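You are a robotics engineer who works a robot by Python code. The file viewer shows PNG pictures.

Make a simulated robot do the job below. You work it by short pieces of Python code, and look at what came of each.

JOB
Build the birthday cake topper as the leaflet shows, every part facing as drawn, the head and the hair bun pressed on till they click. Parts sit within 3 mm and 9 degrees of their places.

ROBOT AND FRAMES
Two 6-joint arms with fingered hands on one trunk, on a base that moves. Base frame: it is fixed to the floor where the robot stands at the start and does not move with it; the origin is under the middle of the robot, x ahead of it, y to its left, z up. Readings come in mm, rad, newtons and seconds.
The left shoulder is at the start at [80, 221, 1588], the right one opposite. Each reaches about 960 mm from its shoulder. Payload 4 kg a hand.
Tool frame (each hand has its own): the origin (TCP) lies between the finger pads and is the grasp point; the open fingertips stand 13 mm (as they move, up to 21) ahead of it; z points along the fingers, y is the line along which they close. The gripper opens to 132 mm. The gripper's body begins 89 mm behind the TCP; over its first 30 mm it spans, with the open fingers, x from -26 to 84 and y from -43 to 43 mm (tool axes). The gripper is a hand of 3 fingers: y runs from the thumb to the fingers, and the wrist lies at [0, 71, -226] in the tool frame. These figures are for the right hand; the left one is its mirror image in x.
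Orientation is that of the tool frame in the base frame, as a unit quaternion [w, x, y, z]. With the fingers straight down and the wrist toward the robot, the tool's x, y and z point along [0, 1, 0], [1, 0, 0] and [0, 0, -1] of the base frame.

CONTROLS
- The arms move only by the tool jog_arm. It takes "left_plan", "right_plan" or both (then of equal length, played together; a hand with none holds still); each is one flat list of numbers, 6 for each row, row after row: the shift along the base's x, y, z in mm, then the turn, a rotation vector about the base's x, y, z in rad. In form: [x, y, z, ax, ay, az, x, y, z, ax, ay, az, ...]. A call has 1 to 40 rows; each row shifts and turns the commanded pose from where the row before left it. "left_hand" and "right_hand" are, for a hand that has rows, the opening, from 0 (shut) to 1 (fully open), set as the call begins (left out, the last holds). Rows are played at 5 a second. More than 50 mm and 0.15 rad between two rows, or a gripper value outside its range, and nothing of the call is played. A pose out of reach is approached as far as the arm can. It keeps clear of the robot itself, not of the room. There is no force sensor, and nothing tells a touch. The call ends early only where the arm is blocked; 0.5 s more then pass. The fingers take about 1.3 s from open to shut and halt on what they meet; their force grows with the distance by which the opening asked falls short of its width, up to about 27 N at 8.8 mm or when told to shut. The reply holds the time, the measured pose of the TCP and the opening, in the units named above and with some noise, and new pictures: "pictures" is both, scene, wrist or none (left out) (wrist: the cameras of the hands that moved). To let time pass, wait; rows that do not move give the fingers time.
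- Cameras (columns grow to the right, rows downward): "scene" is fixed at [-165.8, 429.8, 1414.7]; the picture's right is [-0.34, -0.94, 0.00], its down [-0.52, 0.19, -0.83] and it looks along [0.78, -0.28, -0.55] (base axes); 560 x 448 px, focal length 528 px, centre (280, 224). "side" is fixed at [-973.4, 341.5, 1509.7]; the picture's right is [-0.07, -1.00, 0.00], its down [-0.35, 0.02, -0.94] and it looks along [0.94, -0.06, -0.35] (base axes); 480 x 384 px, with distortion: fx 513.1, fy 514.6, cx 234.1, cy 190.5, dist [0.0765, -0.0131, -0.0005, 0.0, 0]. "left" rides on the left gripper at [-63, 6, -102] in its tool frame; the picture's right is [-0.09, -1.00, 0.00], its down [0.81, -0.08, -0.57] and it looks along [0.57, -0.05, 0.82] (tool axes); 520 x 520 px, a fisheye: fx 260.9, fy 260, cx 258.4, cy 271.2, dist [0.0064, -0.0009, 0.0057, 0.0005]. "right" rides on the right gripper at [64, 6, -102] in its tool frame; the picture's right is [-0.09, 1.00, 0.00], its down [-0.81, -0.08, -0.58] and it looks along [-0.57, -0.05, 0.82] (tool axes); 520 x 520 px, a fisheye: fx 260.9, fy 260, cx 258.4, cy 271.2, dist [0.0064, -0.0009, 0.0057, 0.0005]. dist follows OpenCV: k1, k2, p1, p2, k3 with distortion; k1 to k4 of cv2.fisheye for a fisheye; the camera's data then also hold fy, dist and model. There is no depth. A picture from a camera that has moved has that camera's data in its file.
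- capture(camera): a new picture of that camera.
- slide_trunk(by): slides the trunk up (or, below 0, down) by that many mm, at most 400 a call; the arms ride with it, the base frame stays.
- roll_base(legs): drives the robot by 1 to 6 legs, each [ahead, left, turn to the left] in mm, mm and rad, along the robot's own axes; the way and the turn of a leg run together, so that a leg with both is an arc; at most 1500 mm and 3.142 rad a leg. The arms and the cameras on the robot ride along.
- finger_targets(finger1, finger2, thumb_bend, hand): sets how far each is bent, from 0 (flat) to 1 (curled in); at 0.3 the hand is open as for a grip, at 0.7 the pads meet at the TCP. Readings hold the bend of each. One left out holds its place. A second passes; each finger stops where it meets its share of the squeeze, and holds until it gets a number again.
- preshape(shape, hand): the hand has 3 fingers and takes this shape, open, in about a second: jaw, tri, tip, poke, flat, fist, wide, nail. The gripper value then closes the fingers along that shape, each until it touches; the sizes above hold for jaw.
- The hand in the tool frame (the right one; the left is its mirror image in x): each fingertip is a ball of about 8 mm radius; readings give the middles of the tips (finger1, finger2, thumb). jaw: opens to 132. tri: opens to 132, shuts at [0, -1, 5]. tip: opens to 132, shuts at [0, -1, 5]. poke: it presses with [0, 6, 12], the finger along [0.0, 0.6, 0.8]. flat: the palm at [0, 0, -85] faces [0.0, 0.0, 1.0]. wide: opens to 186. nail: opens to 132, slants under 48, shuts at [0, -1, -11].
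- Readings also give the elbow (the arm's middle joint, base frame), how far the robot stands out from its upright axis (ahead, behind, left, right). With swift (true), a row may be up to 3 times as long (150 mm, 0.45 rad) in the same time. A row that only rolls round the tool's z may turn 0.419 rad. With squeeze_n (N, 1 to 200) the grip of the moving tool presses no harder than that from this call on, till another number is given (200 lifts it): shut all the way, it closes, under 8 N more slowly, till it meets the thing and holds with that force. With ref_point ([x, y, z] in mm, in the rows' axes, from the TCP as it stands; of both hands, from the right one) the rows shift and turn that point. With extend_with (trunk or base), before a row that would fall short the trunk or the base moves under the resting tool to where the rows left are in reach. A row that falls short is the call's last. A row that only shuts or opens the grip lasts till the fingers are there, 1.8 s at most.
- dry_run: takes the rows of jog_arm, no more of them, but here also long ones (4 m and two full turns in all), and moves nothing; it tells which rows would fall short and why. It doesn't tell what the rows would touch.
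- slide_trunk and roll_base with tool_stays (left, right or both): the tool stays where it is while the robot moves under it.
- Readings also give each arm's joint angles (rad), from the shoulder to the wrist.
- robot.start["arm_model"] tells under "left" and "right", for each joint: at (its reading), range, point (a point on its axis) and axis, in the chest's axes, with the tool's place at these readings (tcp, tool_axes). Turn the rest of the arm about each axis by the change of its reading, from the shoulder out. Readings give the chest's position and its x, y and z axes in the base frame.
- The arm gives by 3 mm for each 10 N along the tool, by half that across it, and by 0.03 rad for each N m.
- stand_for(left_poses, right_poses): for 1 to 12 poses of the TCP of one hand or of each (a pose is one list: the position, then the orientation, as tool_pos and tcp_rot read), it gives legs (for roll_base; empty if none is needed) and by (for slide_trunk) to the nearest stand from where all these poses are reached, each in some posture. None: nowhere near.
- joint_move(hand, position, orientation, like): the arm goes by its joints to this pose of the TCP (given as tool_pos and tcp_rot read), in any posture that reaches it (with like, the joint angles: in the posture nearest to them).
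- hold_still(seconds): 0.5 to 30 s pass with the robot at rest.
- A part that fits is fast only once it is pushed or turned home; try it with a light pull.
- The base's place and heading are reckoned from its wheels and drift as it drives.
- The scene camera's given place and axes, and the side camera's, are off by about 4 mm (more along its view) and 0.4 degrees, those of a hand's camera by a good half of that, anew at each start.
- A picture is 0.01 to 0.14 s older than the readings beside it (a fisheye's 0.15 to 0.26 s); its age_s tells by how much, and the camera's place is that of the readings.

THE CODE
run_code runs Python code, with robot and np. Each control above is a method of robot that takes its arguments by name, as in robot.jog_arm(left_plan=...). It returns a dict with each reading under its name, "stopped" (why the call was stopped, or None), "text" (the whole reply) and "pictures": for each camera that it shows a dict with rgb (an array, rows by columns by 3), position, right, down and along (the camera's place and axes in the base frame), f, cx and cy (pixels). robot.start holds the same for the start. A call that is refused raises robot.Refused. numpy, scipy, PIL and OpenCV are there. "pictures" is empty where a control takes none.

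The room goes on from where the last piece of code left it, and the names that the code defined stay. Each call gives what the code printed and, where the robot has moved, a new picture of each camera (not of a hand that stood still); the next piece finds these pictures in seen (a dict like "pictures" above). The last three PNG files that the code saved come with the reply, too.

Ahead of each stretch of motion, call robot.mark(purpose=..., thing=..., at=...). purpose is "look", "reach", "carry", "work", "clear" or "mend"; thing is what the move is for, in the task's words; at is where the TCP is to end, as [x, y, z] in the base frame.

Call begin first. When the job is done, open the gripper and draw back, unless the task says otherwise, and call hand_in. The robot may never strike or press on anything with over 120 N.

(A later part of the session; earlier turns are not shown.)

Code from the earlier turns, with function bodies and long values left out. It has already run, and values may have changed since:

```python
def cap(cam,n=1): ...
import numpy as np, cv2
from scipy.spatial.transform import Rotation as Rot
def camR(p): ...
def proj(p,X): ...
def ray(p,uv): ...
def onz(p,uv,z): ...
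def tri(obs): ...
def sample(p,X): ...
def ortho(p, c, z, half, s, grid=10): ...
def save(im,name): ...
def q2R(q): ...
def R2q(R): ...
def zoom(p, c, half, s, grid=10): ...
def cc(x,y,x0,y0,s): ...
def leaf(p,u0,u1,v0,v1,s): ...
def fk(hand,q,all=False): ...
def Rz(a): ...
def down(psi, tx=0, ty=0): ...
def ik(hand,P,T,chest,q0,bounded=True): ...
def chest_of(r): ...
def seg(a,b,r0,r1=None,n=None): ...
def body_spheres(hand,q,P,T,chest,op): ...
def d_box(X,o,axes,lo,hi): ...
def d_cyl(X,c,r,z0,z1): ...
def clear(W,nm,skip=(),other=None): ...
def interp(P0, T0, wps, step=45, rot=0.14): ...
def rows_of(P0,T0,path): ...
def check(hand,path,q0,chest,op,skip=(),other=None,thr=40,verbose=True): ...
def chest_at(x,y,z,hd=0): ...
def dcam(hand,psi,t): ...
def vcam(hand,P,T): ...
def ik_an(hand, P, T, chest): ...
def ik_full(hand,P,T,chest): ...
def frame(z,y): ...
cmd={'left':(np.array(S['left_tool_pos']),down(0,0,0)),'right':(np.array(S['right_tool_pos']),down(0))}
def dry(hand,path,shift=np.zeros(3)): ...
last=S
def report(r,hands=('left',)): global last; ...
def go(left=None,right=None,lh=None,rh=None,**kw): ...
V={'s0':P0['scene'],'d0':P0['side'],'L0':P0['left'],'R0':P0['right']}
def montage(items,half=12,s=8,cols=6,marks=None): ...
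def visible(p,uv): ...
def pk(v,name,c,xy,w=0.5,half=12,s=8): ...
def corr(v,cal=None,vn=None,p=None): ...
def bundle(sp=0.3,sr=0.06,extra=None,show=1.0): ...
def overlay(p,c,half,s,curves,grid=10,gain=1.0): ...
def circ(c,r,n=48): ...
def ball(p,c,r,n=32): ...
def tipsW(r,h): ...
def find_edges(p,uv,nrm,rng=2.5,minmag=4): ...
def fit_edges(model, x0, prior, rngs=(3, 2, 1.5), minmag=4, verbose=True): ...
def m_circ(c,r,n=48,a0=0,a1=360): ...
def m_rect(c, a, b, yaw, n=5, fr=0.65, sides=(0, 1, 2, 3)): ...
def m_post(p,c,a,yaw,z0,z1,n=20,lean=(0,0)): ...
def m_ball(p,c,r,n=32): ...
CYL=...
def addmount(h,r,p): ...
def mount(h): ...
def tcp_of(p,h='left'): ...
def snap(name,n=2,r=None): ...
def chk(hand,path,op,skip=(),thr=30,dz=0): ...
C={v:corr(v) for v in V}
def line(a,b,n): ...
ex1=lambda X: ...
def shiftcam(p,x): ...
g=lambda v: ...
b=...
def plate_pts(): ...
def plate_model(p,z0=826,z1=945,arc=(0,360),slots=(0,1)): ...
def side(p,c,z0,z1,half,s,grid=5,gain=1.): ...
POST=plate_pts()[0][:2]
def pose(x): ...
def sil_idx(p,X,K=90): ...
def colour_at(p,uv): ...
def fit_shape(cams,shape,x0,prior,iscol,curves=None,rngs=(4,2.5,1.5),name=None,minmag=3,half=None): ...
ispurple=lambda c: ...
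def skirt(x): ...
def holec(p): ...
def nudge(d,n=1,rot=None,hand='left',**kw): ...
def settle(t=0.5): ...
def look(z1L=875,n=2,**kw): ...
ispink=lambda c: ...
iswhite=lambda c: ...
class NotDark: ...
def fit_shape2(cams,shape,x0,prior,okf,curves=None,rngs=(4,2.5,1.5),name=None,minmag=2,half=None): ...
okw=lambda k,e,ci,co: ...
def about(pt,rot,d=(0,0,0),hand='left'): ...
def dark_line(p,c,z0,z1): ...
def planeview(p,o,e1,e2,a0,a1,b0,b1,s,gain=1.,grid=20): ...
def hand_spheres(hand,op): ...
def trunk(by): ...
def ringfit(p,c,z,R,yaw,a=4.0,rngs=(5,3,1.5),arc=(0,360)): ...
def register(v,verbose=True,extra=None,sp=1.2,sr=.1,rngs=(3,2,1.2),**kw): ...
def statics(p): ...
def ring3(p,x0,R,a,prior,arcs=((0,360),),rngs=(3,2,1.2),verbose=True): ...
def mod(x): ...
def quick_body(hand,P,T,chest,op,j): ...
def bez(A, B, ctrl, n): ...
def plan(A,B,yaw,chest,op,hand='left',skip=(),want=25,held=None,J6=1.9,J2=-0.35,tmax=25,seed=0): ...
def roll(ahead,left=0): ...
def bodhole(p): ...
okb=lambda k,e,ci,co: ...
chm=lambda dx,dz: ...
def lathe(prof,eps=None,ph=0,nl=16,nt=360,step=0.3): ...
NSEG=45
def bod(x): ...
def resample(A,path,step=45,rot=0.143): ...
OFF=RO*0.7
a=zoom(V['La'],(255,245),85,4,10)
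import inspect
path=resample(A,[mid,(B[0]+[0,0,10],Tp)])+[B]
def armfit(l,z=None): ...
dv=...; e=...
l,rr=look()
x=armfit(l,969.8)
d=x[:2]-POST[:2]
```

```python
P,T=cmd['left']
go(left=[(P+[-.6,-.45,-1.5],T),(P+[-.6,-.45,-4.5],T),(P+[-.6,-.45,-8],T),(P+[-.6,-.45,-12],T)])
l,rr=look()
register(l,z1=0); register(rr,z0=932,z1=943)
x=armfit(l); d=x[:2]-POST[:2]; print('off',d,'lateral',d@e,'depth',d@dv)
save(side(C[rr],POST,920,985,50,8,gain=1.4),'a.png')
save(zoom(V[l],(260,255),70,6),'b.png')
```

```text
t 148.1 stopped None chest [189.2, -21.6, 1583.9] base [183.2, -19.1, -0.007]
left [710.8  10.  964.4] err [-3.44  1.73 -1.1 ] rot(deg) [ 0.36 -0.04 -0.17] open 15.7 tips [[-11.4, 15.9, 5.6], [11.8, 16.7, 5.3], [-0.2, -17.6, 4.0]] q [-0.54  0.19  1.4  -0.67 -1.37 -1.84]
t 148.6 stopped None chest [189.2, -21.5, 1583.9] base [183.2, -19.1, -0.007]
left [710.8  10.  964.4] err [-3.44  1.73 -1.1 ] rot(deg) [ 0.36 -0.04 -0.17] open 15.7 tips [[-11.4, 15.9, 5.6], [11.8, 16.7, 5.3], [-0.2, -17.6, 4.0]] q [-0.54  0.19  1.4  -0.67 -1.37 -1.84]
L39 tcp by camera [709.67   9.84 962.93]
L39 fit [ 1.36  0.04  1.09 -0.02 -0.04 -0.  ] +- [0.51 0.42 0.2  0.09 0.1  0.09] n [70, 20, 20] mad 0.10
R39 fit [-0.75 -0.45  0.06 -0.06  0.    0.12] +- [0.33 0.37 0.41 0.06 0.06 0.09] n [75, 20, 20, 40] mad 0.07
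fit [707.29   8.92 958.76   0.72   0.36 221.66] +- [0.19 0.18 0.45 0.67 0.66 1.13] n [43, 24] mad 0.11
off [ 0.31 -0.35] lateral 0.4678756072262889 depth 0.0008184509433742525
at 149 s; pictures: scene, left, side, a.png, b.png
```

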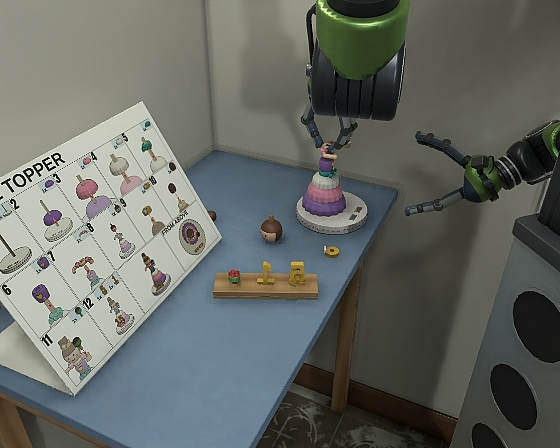

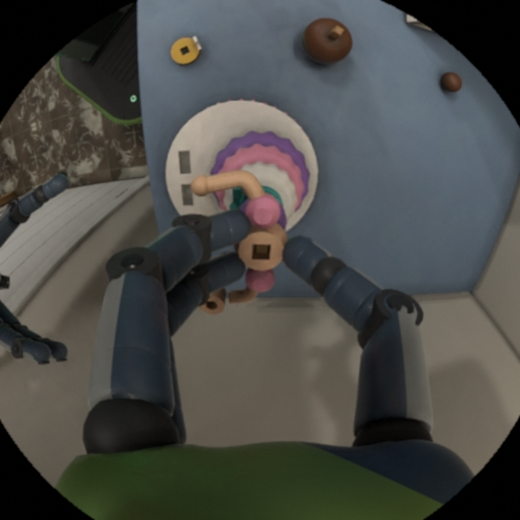

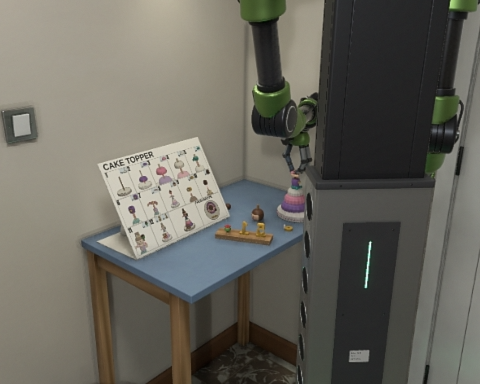

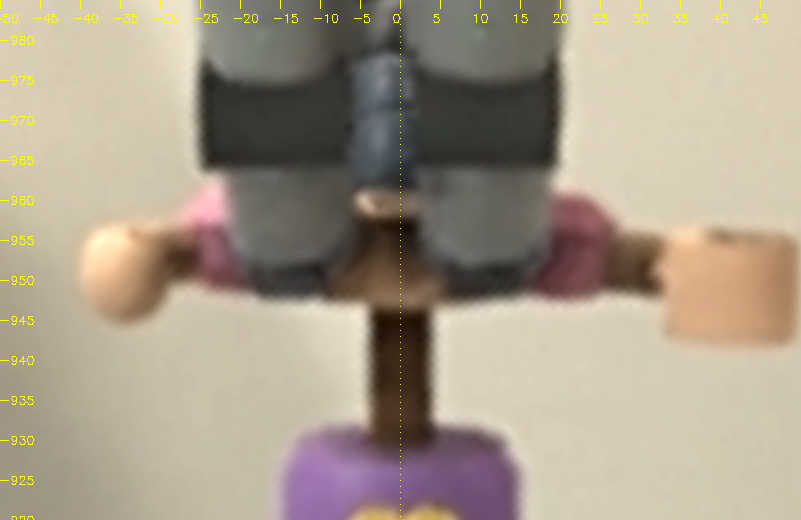

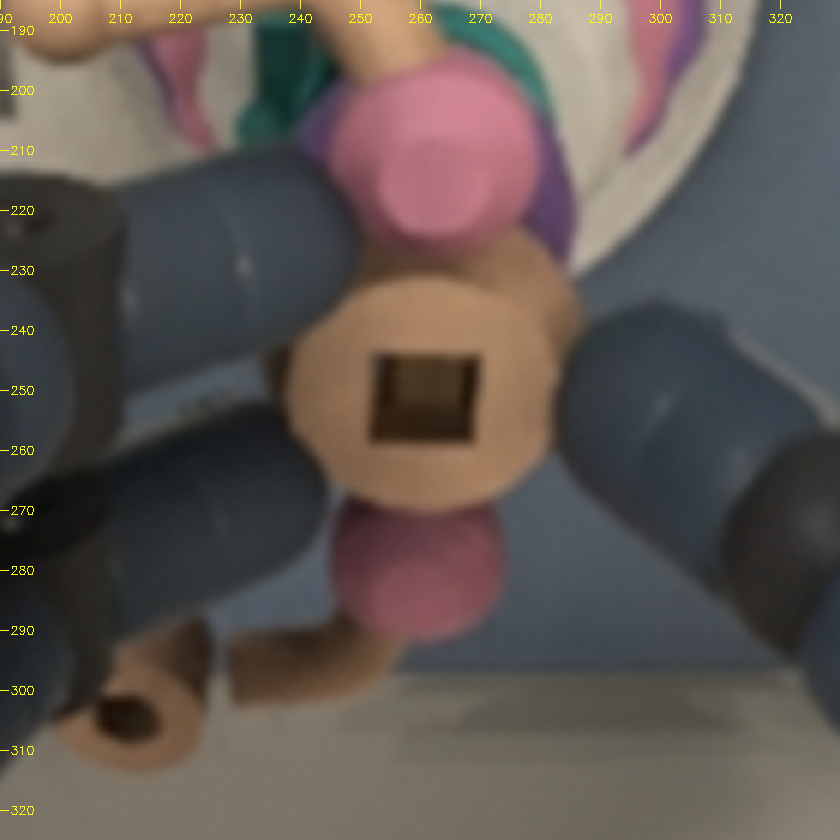

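```python
P,T=cmd['left']
go(left=[(P+[0,0,-6],T),(P+[0,0,-12],T),(P+[0,0,-15.5],T),(P+[0,0,-17.2],T)])
l,rr=look()
register(l,z1=0); register(rr,z1=0)
save(side(C[rr],POST,895,975,55,8,gain=1.3),'a.png')
save(zoom(V[l],(260,255),70,6),'b.png')
```

```text
t 149.9 stopped None chest [189.3, -21.5, 1583.9] base [183.2, -19.1, -0.007]
left [711.4  11.8 948.3] err [-2.84  3.53  0.  ] rot(deg) [ 0.26 -0.25 -0.17] open 14.7 tips [[-11.4, 15.9, 5.6], [12.0, 17.7, 5.8], [-0.2, -17.6, 4.0]] q [-0.54  0.2   1.34 -0.68 -1.33 -1.81]
t 150.4 stopped None chest [189.2, -21.5, 1583.9] base [183.2, -19.1, -0.007]
left [711.5  11.8 947.8] err [-2.74  3.53 -0.5 ] rot(deg) [ 0.36 -0.04 -0.17] open 14.6 tips [[-11.4, 15.9, 5.6], [12.0, 17.7, 5.8], [-0.2, -17.6, 4.0]] q [-0.54  0.2   1.34 -0.68 -1.33 -1.81]
L40 tcp by camera [711.08  10.24 947.62]
L40 fit [-0.29 -0.5  -0.44  0.02  0.01 -0.03] +- [0.42 0.4  0.18 0.09 0.09 0.09] n [68, 20, 20] mad 0.10
R40 fit [-0.72 -0.45  0.08 -0.05  0.04  0.1 ] +- [0.34 0.37 0.42 0.07 0.07 0.1 ] n [75, 20, 20] mad 0.09
at 150 s; pictures: scene, left, side, a.png, b.png
```

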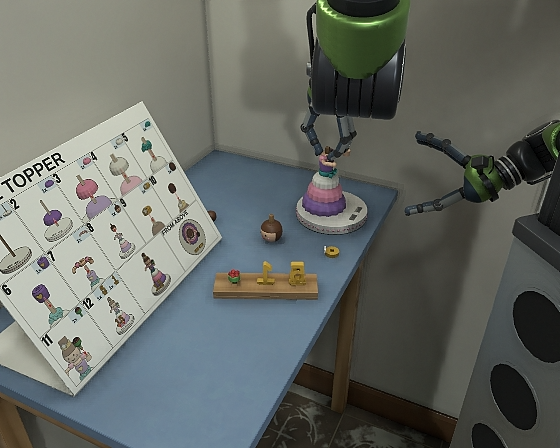

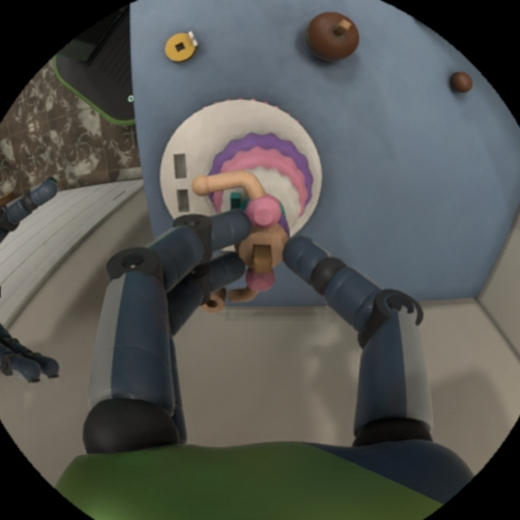

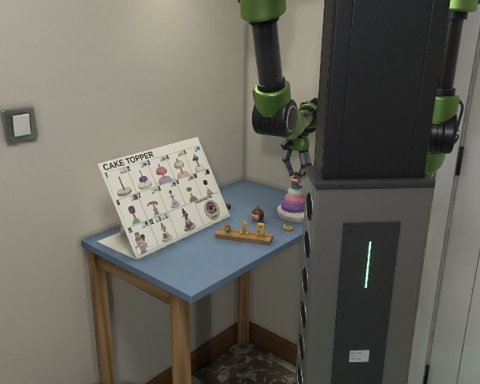

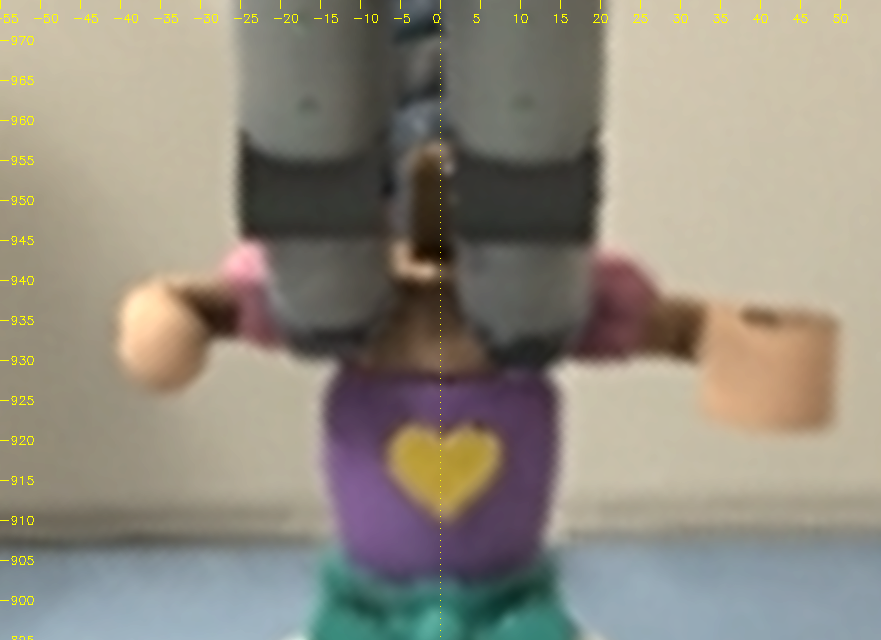

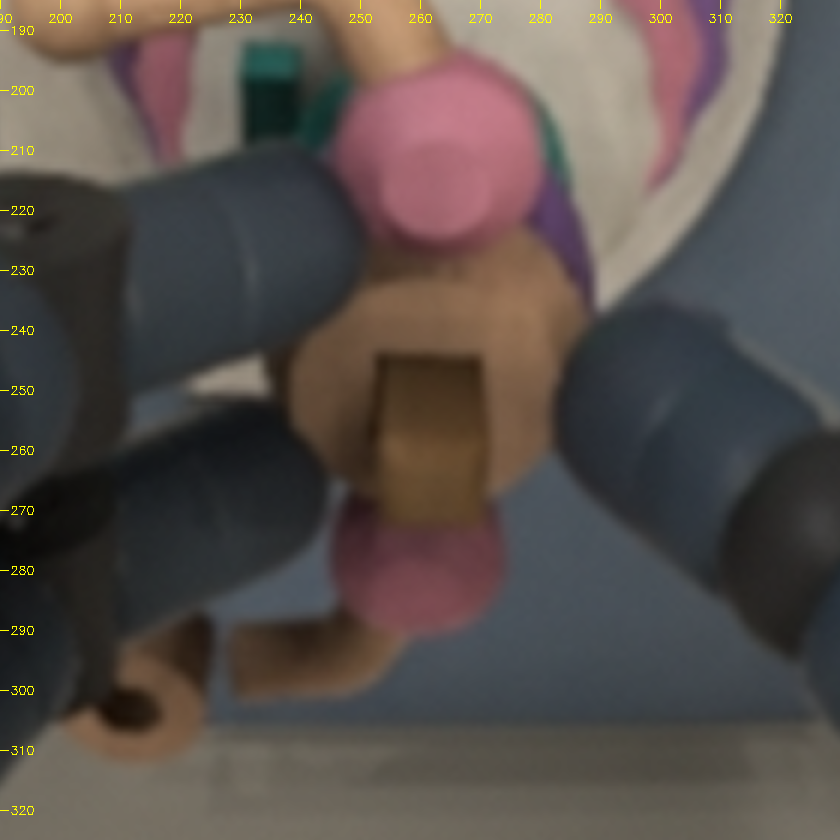

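```python
V['S5']=cap('scene',6)
ps=corr('S5',vn={})
H0=np.array([652.8,147.6])
ims=[ortho(C[l],H0,856.5,35,8),ortho(C['L38'],H0,856.5,35,8)]
save(np.hstack(ims),'a.png')
a=side(ps,H0,795,865,35,8,gain=1.4); b=side(C[rr],H0,795,865,35,8,gain=1.4)
save(np.hstack([a,b]),'b.png')
for nm,p in (('scene',ps),('R',C[rr]),('L',C[l])):
    d=p['position'][:2]-H0; print(nm,'camera azimuth from head',np.degrees(np.arctan2(d[1],d[0])), 'elev',np.degrees(np.arctan2(p['position'][2]-820,np.linalg.norm(d))))
# all left views where the head is near
out=[]
for k,v in V.items():
    if k[0]=='L' or v.get('rgb',np.zeros((1,1))).shape[0]==520:
        try:
            uv=proj(v,np.r_[H0,820]); d=v['position']-np.r_[H0,820]
            if np.hypot(uv[0]-260,uv[1]-265)<235: out.append((k,round(np.linalg.norm(d)),round(np.degrees(np.arctan2(d[1],d[0]))),round(np.degrees(np.arcsin(d[2]/np.linalg.norm(d))))))
        except Exception as e: pass
print(out)
```

```text
Traceback (most recent call last):
  File "code92", line 2, in <module>
    ps=corr('S5',vn={})
KeyError: 'S'
at 150 s; pictures: none, as the robot has not moved
```

```python
print(list(V.keys()))
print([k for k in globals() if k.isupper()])
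V['scene5']=V.pop('S5')
try: ps=corr('scene5',vn={})
except Exception as e:
    print('err',e); ps=V['scene5']
H0=np.array([652.8,147.6])
ims=[ortho(C[l],H0,856.5,35,8),ortho(C['L38'],H0,856.5,35,8)]
save(np.hstack(ims),'a.png')
a=side(ps,H0,795,865,35,8,gain=1.4); b=side(C[rr],H0,795,865,35,8,gain=1.4)
save(np.hstack([a,b]),'b.png')
for nm,p in (('scene',ps),('R',C[rr]),('L',C[l])):
    d=p['position'][:2]-H0; print(nm,'camera azimuth from head',np.degrees(np.arctan2(d[1],d[0])), 'elev',np.degrees(np.arctan2(p['position'][2]-820,np.linalg.norm(d))))
out=[]
for k,v in V.items():
    if v['rgb'].shape[0]==520:
        uv=proj(v,np.r_[H0,820]); d=v['position']-np.r_[H0,820]
        if np.hypot(uv[0]-260,uv[1]-265)<235 and k[0]=='L': out.append((k,round(np.linalg.norm(d)),round(np.degrees(np.arctan2(d[1],d[0]))),round(np.degrees(np.arcsin(d[2]/np.linalg.norm(d))))))
print(out)
```

```text
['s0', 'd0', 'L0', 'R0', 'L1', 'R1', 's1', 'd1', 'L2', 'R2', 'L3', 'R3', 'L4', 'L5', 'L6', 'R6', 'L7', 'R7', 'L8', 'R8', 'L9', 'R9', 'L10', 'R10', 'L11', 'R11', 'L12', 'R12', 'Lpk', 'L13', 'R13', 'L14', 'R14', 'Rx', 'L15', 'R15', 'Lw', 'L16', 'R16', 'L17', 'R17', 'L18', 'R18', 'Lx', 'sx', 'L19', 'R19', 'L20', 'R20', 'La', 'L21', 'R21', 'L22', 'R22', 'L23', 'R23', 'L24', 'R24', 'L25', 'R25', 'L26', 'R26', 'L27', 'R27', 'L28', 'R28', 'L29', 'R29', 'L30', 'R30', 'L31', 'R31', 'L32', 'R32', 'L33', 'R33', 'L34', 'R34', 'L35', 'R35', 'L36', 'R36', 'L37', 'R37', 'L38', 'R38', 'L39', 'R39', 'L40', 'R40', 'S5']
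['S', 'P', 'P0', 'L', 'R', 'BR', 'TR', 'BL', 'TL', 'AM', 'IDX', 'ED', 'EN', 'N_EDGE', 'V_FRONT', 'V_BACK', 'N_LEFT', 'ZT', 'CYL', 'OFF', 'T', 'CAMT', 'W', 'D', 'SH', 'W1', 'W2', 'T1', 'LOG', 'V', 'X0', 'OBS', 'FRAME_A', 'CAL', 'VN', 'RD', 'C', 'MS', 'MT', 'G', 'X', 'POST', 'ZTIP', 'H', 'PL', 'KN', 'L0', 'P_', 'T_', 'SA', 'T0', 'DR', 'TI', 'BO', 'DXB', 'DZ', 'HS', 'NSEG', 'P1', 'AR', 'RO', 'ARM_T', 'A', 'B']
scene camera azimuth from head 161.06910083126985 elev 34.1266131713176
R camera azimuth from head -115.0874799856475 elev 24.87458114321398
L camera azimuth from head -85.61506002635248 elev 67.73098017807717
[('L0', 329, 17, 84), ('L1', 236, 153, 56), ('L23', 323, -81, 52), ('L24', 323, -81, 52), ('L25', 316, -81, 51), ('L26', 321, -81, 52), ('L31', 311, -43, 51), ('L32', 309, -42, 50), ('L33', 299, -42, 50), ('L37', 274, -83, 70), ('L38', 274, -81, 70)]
at 150 s; pictures: a.png, b.png
```

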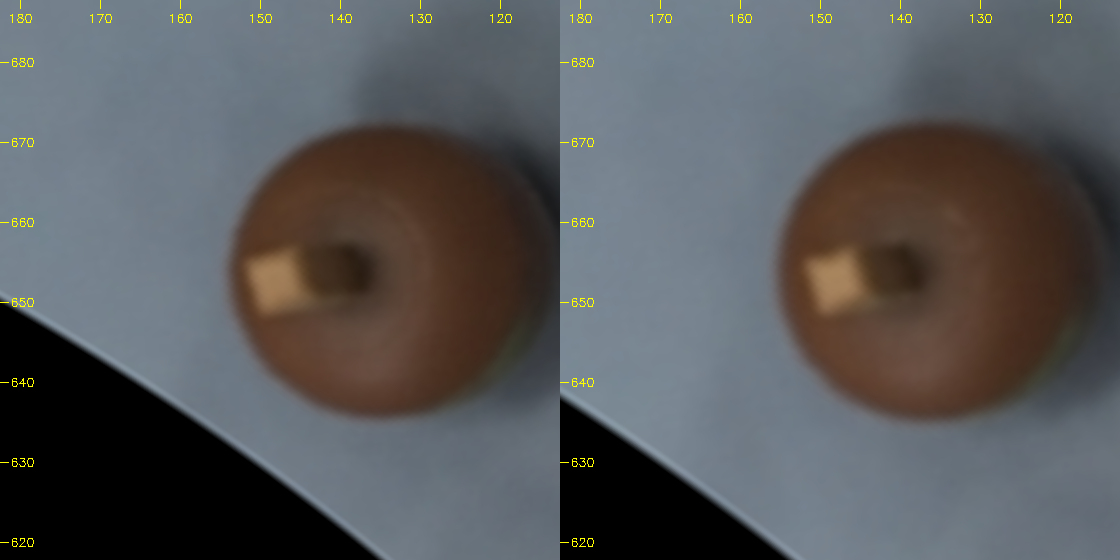

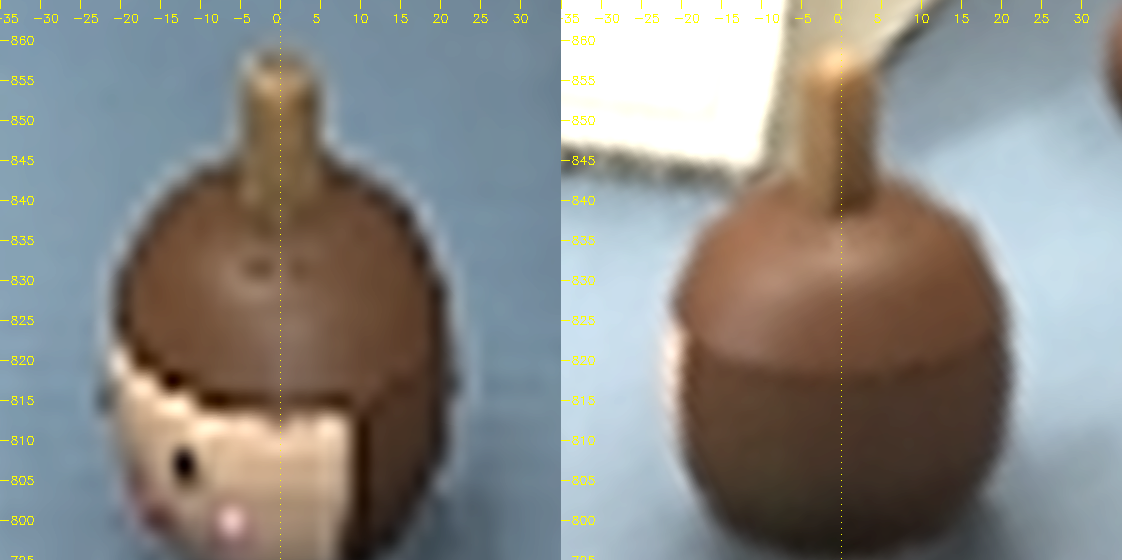

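```python
for k in ['L37','L38','L39','L40']:
    p=C[k]
    x=fit_edges(lambda x:[(p,*m_rect([x[0],x[1],856.5],x[3],x[3],x[2],6,.65))],[652.5,148,108,3.4],[3,3,10,.5],rngs=(2,1.5,1),minmag=2)
p1=C.get('L1') or corr('L1',vn={})
save(np.hstack([side(p1,H0,785,870,35,8,gain=1.4)]),'a.png')
ch=chest_of(last)
for psi in (-175,-165,-140,-100,-70,-60,-50,-40,-20,0,20,40,60,80,100,120,135):
    o=[]
    for Pq in (np.r_[H0,822],np.r_[H0,900],np.r_[POST[:2],965],np.r_[POST[:2],985]):
        j,D=ik_an('left',Pq+OFF,down(psi),chm(0,0))
        o.append((None if j is None else (round(j['J6'],2),round(j['J2'],2)),round(D)))
    print(psi,o)
```

```text
fit [652.25 147.79 106.57   3.29] +- [0.09 0.14 3.35 0.09] n [24] mad 0.18
fit [652.78 148.06 109.39   3.02] +- [0.1  0.09 2.85 0.06] n [24] mad 0.10
fit [652.69 148.1  109.72   3.06] +- [0.08 0.08 2.46 0.06] n [23] mad 0.08
fit [652.5  147.52 102.56   3.5 ] +- [0.08 0.12 2.5  0.07] n [20] mad 0.14
-175 [((np.float64(0.45), np.float64(0.04)), 623), ((np.float64(0.68), np.float64(-0.03)), 558), ((np.float64(0.95), np.float64(0.21)), 573), ((np.float64(1.0), np.float64(0.2)), 560)]
-165 [((np.float64(0.54), np.float64(0.06)), 625), ((np.float64(0.75), np.float64(-0.02)), 560), ((np.float64(1.04), np.float64(0.23)), 579), ((np.float64(1.09), np.float64(0.23)), 566)]
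-140 [((np.float64(0.84), np.float64(0.11)), 636), ((np.float64(1.02), np.float64(0.03)), 573), ((np.float64(1.3), np.float64(0.3)), 599), ((np.float64(1.34), np.float64(0.3)), 586)]
-100 [((np.float64(1.27), np.float64(0.26)), 663), ((np.float64(1.47), np.float64(0.16)), 602), ((np.float64(1.69), np.float64(0.45)), 636), ((np.float64(1.74), np.float64(0.44)), 624)]
-70 [((np.float64(1.49), np.float64(0.37)), 684), ((np.float64(1.74), np.float64(0.26)), 625), ((np.float64(1.9), np.float64(0.55)), 660), ((np.float64(1.96), np.float64(0.53)), 649)]
-60 [((np.float64(1.54), np.float64(0.41)), 690), ((np.float64(1.8), np.float64(0.29)), 632), ((np.float64(1.95), np.float64(0.57)), 666), ((np.float64(2.01), np.float64(0.56)), 655)]
-50 [((np.float64(1.57), np.float64(0.44)), 695), ((np.float64(1.86), np.float64(0.31)), 637), ((np.float64(1.99), np.float64(0.59)), 671), ((np.float64(2.05), np.float64(0.58)), 659)]
-40 [((np.float64(1.6), np.float64(0.47)), 699), ((np.float64(1.9), np.float64(0.33)), 642), ((np.float64(2.01), np.float64(0.61)), 674), ((np.float64(2.08), np.float64(0.59)), 663)]
-20 [((np.float64(1.63), np.float64(0.51)), 705), ((np.float64(1.96), np.float64(0.36)), 648), ((np.float64(2.02), np.float64(0.62)), 676), ((np.float64(2.09), np.float64(0.6)), 665)]
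0 [((np.float64(1.63), np.float64(0.51)), 705), ((np.float64(1.96), np.float64(0.36)), 648), ((np.float64(1.99), np.float64(0.6)), 672), ((np.float64(2.06), np.float64(0.58)), 661)]
20 [((np.float64(1.61), np.float64(0.48)), 701), ((np.float64(1.92), np.float64(0.34)), 643), ((np.float64(1.92), np.float64(0.55)), 662), ((np.float64(1.98), np.float64(0.54)), 651)]
40 [((np.float64(1.55), np.float64(0.42)), 692), ((np.float64(1.83), np.float64(0.3)), 634), ((np.float64(1.79), np.float64(0.49)), 648), ((np.float64(1.85), np.float64(0.48)), 636)]
60 [((np.float64(1.45), np.float64(0.35)), 680), ((np.float64(1.69), np.float64(0.24)), 621), ((np.float64(1.63), np.float64(0.42)), 630), ((np.float64(1.68), np.float64(0.41)), 618)]
80 [((np.float64(1.31), np.float64(0.27)), 667), ((np.float64(1.52), np.float64(0.18)), 606), ((np.float64(1.43), np.float64(0.35)), 611), ((np.float64(1.48), np.float64(0.34)), 598)]
100 [((np.float64(1.12), np.float64(0.19)), 652), ((np.float64(1.31), np.float64(0.11)), 590), ((np.float64(1.22), np.float64(0.28)), 593), ((np.float64(1.27), np.float64(0.28)), 580)]
120 [((np.float64(0.89), np.float64(0.13)), 639), ((np.float64(1.07), np.float64(0.05)), 575), ((np.float64(1.02), np.float64(0.22)), 578), ((np.float64(1.07), np.float64(0.22)), 565)]
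135 [((np.float64(0.71), np.float64(0.08)), 631), ((np.float64(0.9), np.float64(0.01)), 566), ((np.float64(0.89), np.float64(0.2)), 570), ((np.float64(0.95), np.float64(0.19)), 557)]
at 150 s; pictures: a.png
```

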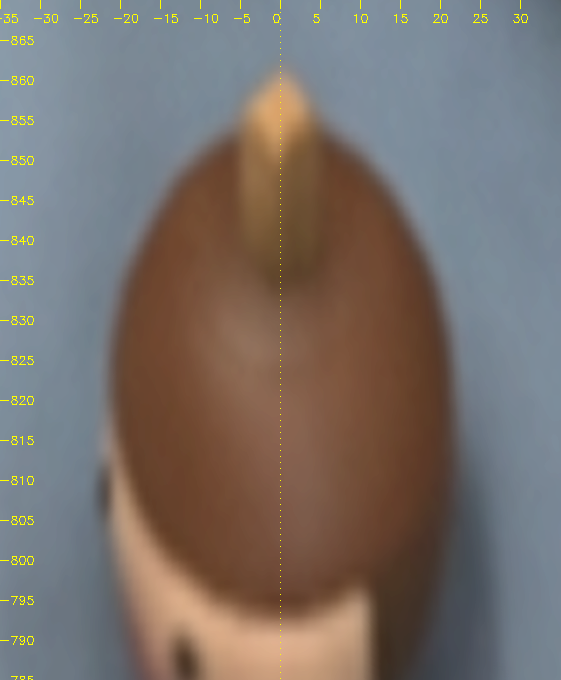

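```python
H0=np.array([652.6,147.9])
CYL['armsP']=(tuple(POST[:2]),54,925,944)
P,T=cmd['left']
A1=(P+[0,0,42],T)
offc=cmd['left'][0]-tcp_of(C[l] if False else V[l])[0]; print('cmd - cam tcp',offc)
Tg=down(-72)
HEAD_T=np.array([0,0.8,4.7])
Pg=np.r_[H0,820]-Tg@HEAD_T
CO=np.array([5.5,-2,1.0])   # cmd minus model seen at the post
Bh=(Pg+CO+[0,0,55],Tg)
ch=chest_of(last)
path=plan(A1,Bh,68.4,chm(0,0),62,J6=1.8,tmax=15,want=25)
full=[(P+[0,0,15],T),A1]+path+[(Pg+CO+[0,0,25],Tg)]
chk('left',full,50,thr=25)
print(np.array([p[0] for p in full]).round())
```

```text
cmd - cam tcp [ 3.15 -1.97  0.68]
plan cost 425 ctrl [-13.  25.  14.  -4.   0.   5.  -6.  15.  30.  -0.   0.  -1.] rows 12 ends [[33.1, 1.34, 584.89], [18.01, 1.66, 639.63]]
left rows 15 ikerr 0.0 q_end [-0.28  0.21  1.03 -0.56 -1.66 -0.9 ] margin [1.33 1.23 0.97 2.2  0.23 1.11] maxstep 0.15
    ['head 4 tip@14', 'armsP 6 tip@0', 'post 16 tip@0', 'bodiceP 24 tip@0']
   dry: every row is in reach
[[714.   8. 963.]
 [714.   8. 990.]
 [703.  32. 989.]
 [694.  53. 988.]
 [686.  71. 986.]
 [679.  87. 983.]
 [674. 100. 979.]
 [670. 111. 973.]
 [666. 121. 965.]
 [664. 128. 955.]
 [662. 134. 942.]
 [660. 139. 925.]
 [659. 143. 905.]
 [658. 147. 881.]
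 [658. 147. 851.]]
at 150 s; pictures: scene, side
```

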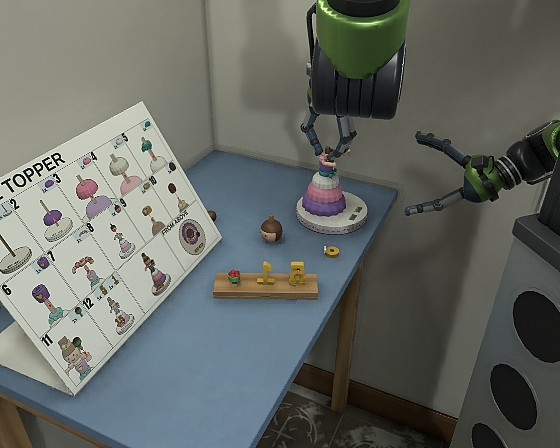

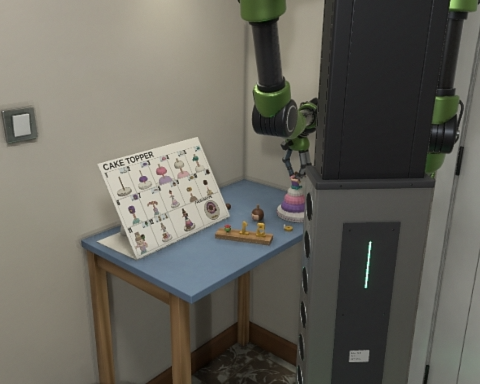

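```python
P,T=cmd['left']
robot.mark(purpose='clear',thing='arms',at=[711,10,990])
go(left=[(P,T)],lh=0.28)
go(left=[(P+[0,0,15],T),A1])
robot.mark(purpose='reach',thing='head',at=[float(v) for v in Pg.round()])
go(left=path+[(Pg+CO+[0,0,25],Tg)],lh=0.5)
l,rr=look()
register(rr,z0=945,z1=953)
print(tcp_of(V[l])[0],Pg)
save(side(C[rr],POST,895,975,55,8,gain=1.3),'a.png')
save(side(C[rr],H0,790,880,55,7,gain=1.3),'b.png')
```

```text
t 151.8 stopped None chest [189.2, -21.6, 1583.9] base [183.2, -19.1, -0.007]
left [710.1  10.2 947.8] err [-4.14  1.93 -0.5 ] rot(deg) [ 0.36 -0.04 -0.17] open 34.5 tips [[-11.6, 26.0, 5.2], [11.1, 27.1, 6.3], [0.0, -27.4, 4.9]] q [-0.54  0.2   1.34 -0.68 -1.33 -1.81]
t 152.8 stopped None chest [189.1, -21.6, 1583.9] base [183.2, -19.1, -0.007]
left [711.5  10.2 990.4] err [-2.74  1.93  0.1 ] rot(deg) [ 0.26 -0.25 -0.27] open 34.5 tips [[-11.6, 26.0, 5.2], [11.1, 27.1, 6.3], [0.0, -27.4, 4.9]] q [-0.54  0.19  1.47 -0.67 -1.43 -1.89]
t 156.6 stopped None chest [189.3, -21.2, 1583.9] base [183.2, -19.1, -0.007]
left [655.  147.5 850.1] err [-2.85  0.84 -0.6 ] rot(deg) [0.23 0.04 0.19] open 65.5 tips [[-12.0, 41.5, 4.6], [11.8, 41.3, 4.8], [-0.2, -41.8, 4.4]] q [-0.28  0.2   1.03 -0.56 -1.66 -0.89]
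t 157.1 stopped None chest [189.2, -21.2, 1583.9] base [183.2, -19.1, -0.007]
left [655.2 147.5 850. ] err [-2.65  0.84 -0.7 ] rot(deg) [0.23 0.04 0.19] open 65.5 tips [[-12.0, 41.5, 4.6], [11.8, 41.3, 4.8], [-0.2, -41.8, 4.4]] q [-0.28  0.2   1.03 -0.56 -1.66 -0.89]
L41 tcp by camera [655.93 146.28 849.56]
R41 fit [-0.59 -0.47 -0.08 -0.06 -0.01  0.16] +- [0.33 0.36 0.41 0.06 0.06 0.09] n [73, 20, 20, 40] mad 0.07
[655.93 146.28 849.56] [652.35 148.66 824.7 ]
at 157 s; pictures: scene, left, side, a.png, b.png
```

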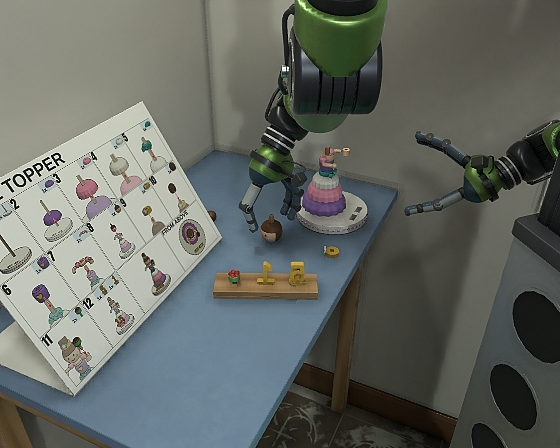

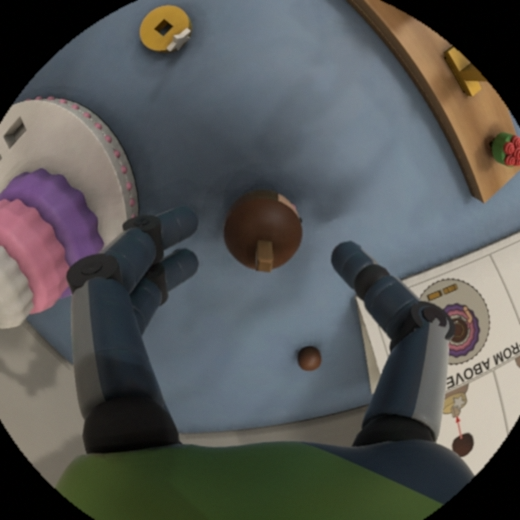

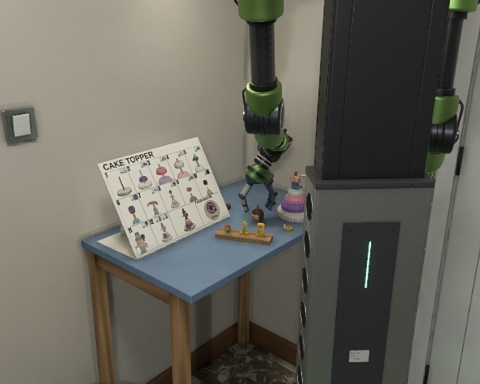

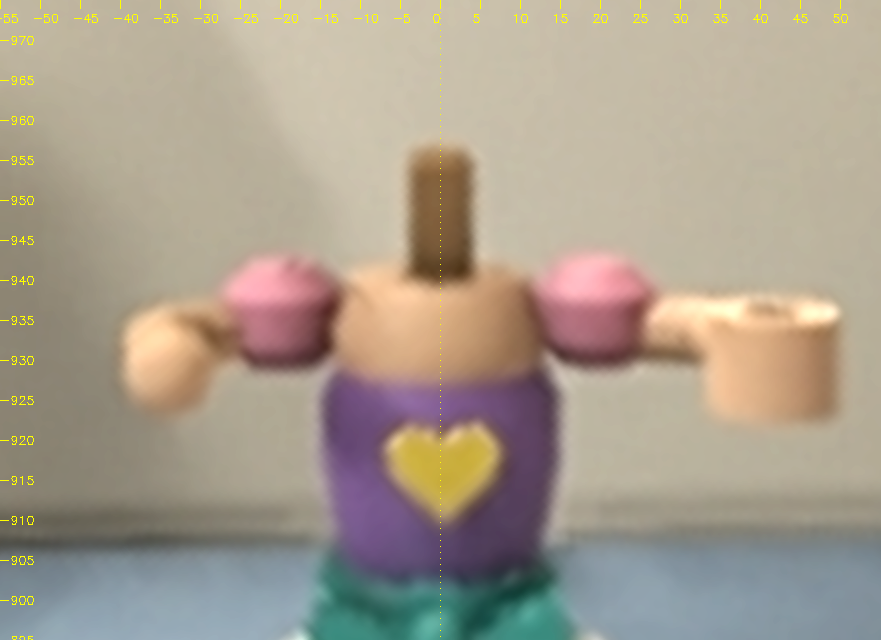

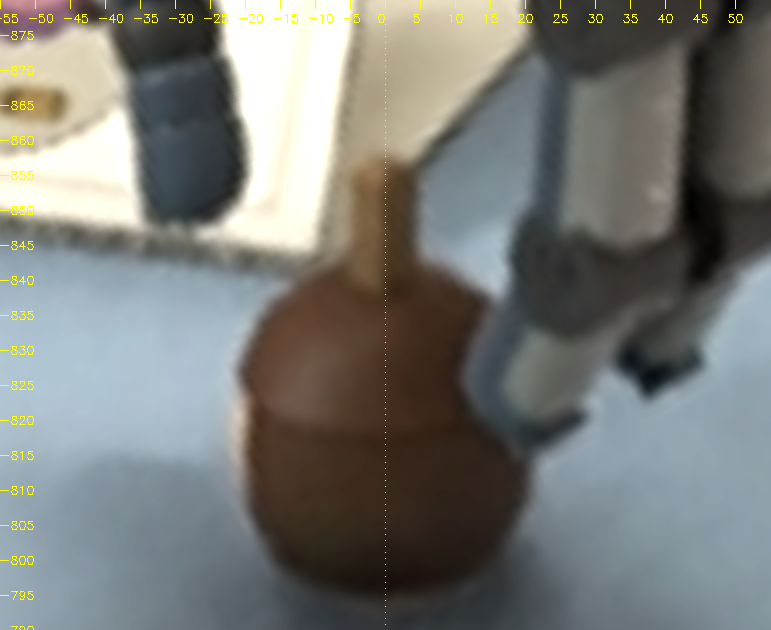

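```python
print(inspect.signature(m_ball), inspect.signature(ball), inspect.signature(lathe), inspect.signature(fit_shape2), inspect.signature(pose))
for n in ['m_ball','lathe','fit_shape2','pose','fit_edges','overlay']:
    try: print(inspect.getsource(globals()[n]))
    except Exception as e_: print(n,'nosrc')
p=corr(l,vn={}); Pt,Tt=tcp_of(V[l])
save(zoom(V[l],(263,235),50,8),'a.png')
register(l,z1=0,slots=(0,),arc=(100,200))
save(ortho(C[l],H0,856.5,15,20),'b.png')
```

```text
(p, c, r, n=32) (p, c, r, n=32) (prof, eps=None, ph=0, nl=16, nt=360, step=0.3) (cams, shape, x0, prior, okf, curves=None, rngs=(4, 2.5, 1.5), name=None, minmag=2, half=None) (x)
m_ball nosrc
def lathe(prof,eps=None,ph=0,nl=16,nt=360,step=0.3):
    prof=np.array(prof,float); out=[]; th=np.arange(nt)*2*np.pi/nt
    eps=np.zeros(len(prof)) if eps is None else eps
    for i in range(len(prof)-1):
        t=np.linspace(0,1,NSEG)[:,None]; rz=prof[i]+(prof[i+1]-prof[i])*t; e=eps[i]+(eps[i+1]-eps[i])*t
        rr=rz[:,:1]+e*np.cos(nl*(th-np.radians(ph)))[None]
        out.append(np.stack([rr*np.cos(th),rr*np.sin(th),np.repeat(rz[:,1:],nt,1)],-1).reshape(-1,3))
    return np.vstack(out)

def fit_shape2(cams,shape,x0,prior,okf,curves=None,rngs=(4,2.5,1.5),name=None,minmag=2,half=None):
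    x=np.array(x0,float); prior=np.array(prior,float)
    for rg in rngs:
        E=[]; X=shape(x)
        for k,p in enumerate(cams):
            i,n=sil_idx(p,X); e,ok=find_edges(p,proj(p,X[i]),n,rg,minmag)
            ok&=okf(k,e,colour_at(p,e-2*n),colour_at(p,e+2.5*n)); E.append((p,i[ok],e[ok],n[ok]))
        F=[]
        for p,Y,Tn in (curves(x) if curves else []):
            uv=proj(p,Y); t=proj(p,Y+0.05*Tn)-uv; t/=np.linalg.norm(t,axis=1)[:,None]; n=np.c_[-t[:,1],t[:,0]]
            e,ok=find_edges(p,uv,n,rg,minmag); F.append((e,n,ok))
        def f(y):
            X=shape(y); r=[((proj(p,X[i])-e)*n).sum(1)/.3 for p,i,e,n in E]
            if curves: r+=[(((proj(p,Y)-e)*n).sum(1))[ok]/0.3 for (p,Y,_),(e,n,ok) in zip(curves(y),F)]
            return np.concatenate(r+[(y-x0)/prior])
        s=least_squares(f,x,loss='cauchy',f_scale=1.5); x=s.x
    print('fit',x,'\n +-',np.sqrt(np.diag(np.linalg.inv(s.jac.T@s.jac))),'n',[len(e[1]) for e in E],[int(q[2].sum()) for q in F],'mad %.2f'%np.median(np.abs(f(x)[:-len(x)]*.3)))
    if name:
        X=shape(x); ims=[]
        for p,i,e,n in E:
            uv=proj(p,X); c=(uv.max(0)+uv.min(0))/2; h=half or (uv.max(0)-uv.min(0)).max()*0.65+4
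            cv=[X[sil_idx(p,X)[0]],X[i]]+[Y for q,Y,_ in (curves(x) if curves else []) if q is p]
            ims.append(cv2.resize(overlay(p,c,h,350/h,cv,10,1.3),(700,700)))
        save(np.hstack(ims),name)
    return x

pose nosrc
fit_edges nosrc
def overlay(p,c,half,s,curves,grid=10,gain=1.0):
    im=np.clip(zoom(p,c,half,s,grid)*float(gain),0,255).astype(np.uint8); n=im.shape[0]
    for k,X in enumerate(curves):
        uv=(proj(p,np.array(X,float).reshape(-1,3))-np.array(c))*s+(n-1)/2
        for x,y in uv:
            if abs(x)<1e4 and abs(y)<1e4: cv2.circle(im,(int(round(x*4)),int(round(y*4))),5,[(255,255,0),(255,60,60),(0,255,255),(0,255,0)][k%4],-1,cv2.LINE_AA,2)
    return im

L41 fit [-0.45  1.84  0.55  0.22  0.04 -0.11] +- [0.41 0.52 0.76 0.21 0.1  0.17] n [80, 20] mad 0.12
at 157 s; pictures: a.png, b.png
```

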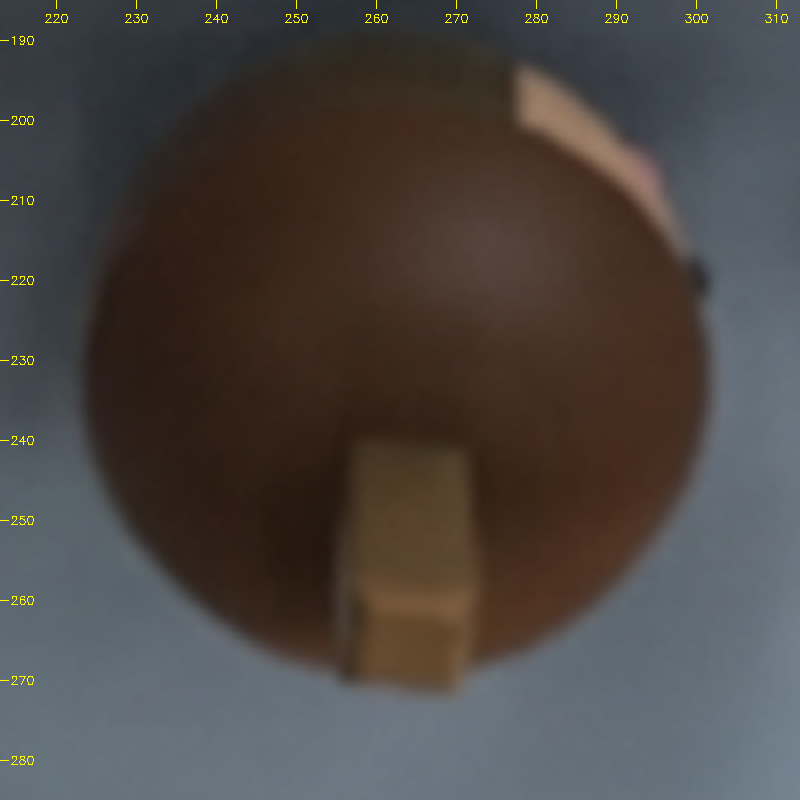

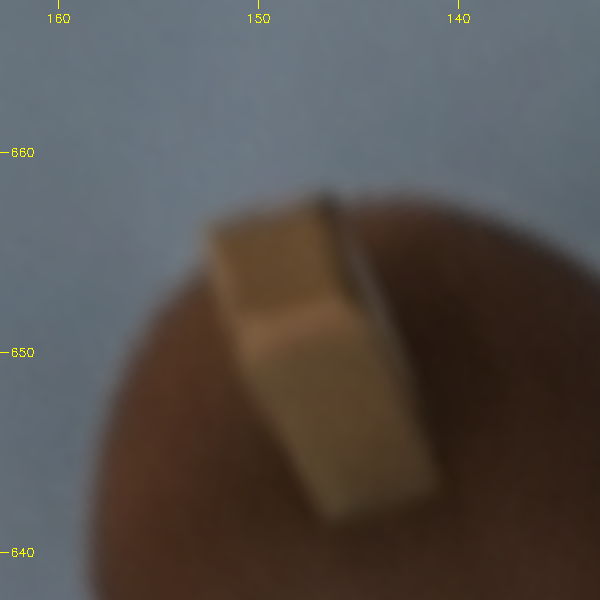

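```python
print(NSEG)
ZS=np.array([799,802,806,811,817,823,827,831,835,838,839.7])
R0_=np.array([11,14.5,18,20.3,21.2,21.2,20.2,18,14.5,10.5,6.])
def hshape(x):
    return lathe(np.c_[x[2:],ZS],nt=120)+[x[0],x[1],0]
def okh(k,e,cin,cout):
    cin=np.array(cin); cout=np.array(cout)
    return (cin[:,0]>cin[:,2]*1.05)&(cout[:,2]>cout[:,0]*1.0)
cams=[C['R40'],C['L41'],C['L38'],C['L31'] if 'L31' in C else C['L37']]
x=fit_shape2(cams,hshape,np.r_[H0,R0_],np.r_[2,2,[1.5]*11],okh,rngs=(3,2,1.5),name='a.png')
HP=x.copy()
```

```text
45
fit [652.83 147.35   7.98  14.42  18.25  20.04  21.28  21.06  21.1   19.87  17.55  13.     6.  ] 
 +- [0.04 0.05 0.35 0.34 0.13 0.09 0.08 0.12 0.07 0.05 0.14 0.5  1.5 ] n [77, 42, 85, 77] [] mad 0.20
at 157 s; pictures: none, as the robot has not moved
```

```python
HPROF=np.c_[HP[2:],ZS-820]
HL=lathe(HPROF,nt=120)
def hs3(x):
    Q=Rot.from_rotvec(np.radians([x[3],x[4],0])).as_matrix(); return HL@Q.T+x[:3]
p=corr(l,vn={}); Pt,Tt=tcp_of(V[l])
x=fit_shape2([p],hs3,np.r_[H0+[2.5,-1],820,0,0],[3,3,.6,.1,.1],okh,rngs=(4,2,1.5),name='a.png')
print('head in tool',(x[:3]-Pt)@Tt,' world diff',x[:3]-Pt)
want=x[:3]+[0,0,1]-Tt@HEAD_T-Pt; print('move',want)
print('registered tcp',tcp_of(V[l])[0]+(C[l]['position']-p['position']))
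```

```text
fit [655.5  144.87 820.9   -0.01   0.02] 
 +- [0.08 0.06 0.17 0.1  0.1 ] n [81] [] mad 0.26
head in tool [-0.88  1.31 28.65]  world diff [ -0.43  -1.41 -28.66]
move [ -0.67  -0.67 -22.95]
registered tcp [652.98 149.12 850.61]
at 157 s; pictures: a.png
```

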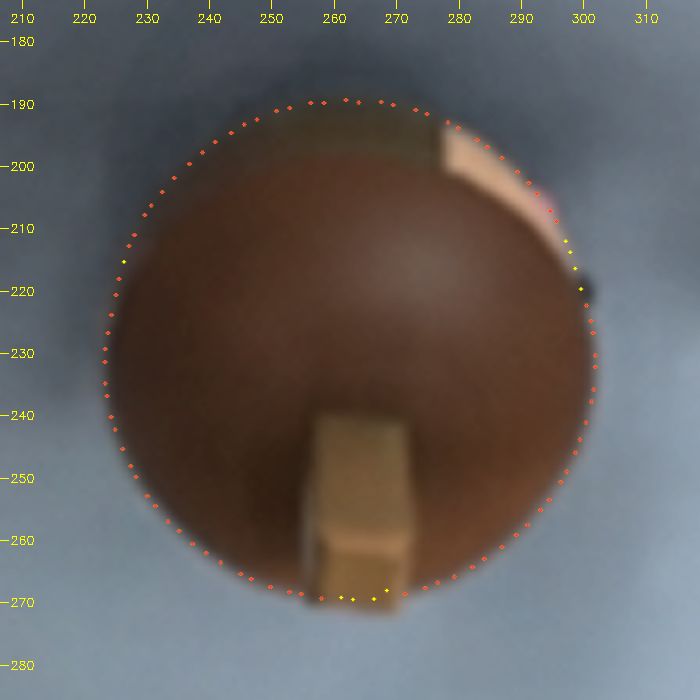

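```python
nudge([-.3,-.4,-25.3],2)
l,rr=look()
p=corr(l,vn={}); Pt,Tt=tcp_of(V[l])
x=fit_shape2([p],hs3,np.r_[Pt+Tt@HEAD_T,0,0],[3,3,2,.1,.1],okh,rngs=(4,2,1.5),name='a.png')
print('head in tool',(x[:3]-Pt)@Tt,' world diff',x[:3]-Pt, last['left_fingertips'])
register(rr,z0=945,z1=953)
save(side(C[rr],H0,790,880,55,7,gain=1.3),'b.png')
```

```text
t 158.1 stopped None chest [189.4, -21.3, 1583.9] base [183.2, -19.1, -0.007]
left [655.3 149.2 824.7] err [-2.25  2.94 -0.7 ] rot(deg) [ 0.24 -0.08  0.19] open 65.5 tips [[-12.0, 41.5, 4.6], [11.8, 41.3, 4.8], [-0.2, -41.8, 4.4]] q [-0.28  0.25  0.88 -0.56 -1.57 -0.84]
t 158.6 stopped None chest [189.4, -21.2, 1583.9] base [183.2, -19.1, -0.007]
left [655.2 149.2 824.6] err [-2.35  2.94 -0.8 ] rot(deg) [0.23 0.04 0.06] open 65.5 tips [[-12.0, 41.5, 4.6], [11.8, 41.3, 4.8], [-0.2, -41.8, 4.4]] q [-0.28  0.25  0.88 -0.56 -1.57 -0.84]
L42 tcp by camera [655.33 148.04 824.18]
fit [654.41 146.31 820.46  -0.05   0.01] 
 +- [0.07 0.04 0.11 0.12 0.1 ] n [79] [] mad 0.24
head in tool [-1.42  1.36  3.71]  world diff [-0.92 -1.73 -3.71] [[-12.0, 41.5, 4.6], [11.8, 41.3, 4.8], [-0.2, -41.8, 4.4]]
R42 fit [-0.7  -0.64  0.14 -0.06 -0.01  0.19] +- [0.35 0.37 0.41 0.06 0.06 0.09] n [74, 20, 20, 40] mad 0.07
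at 159 s; pictures: scene, left, side, a.png, b.png
```

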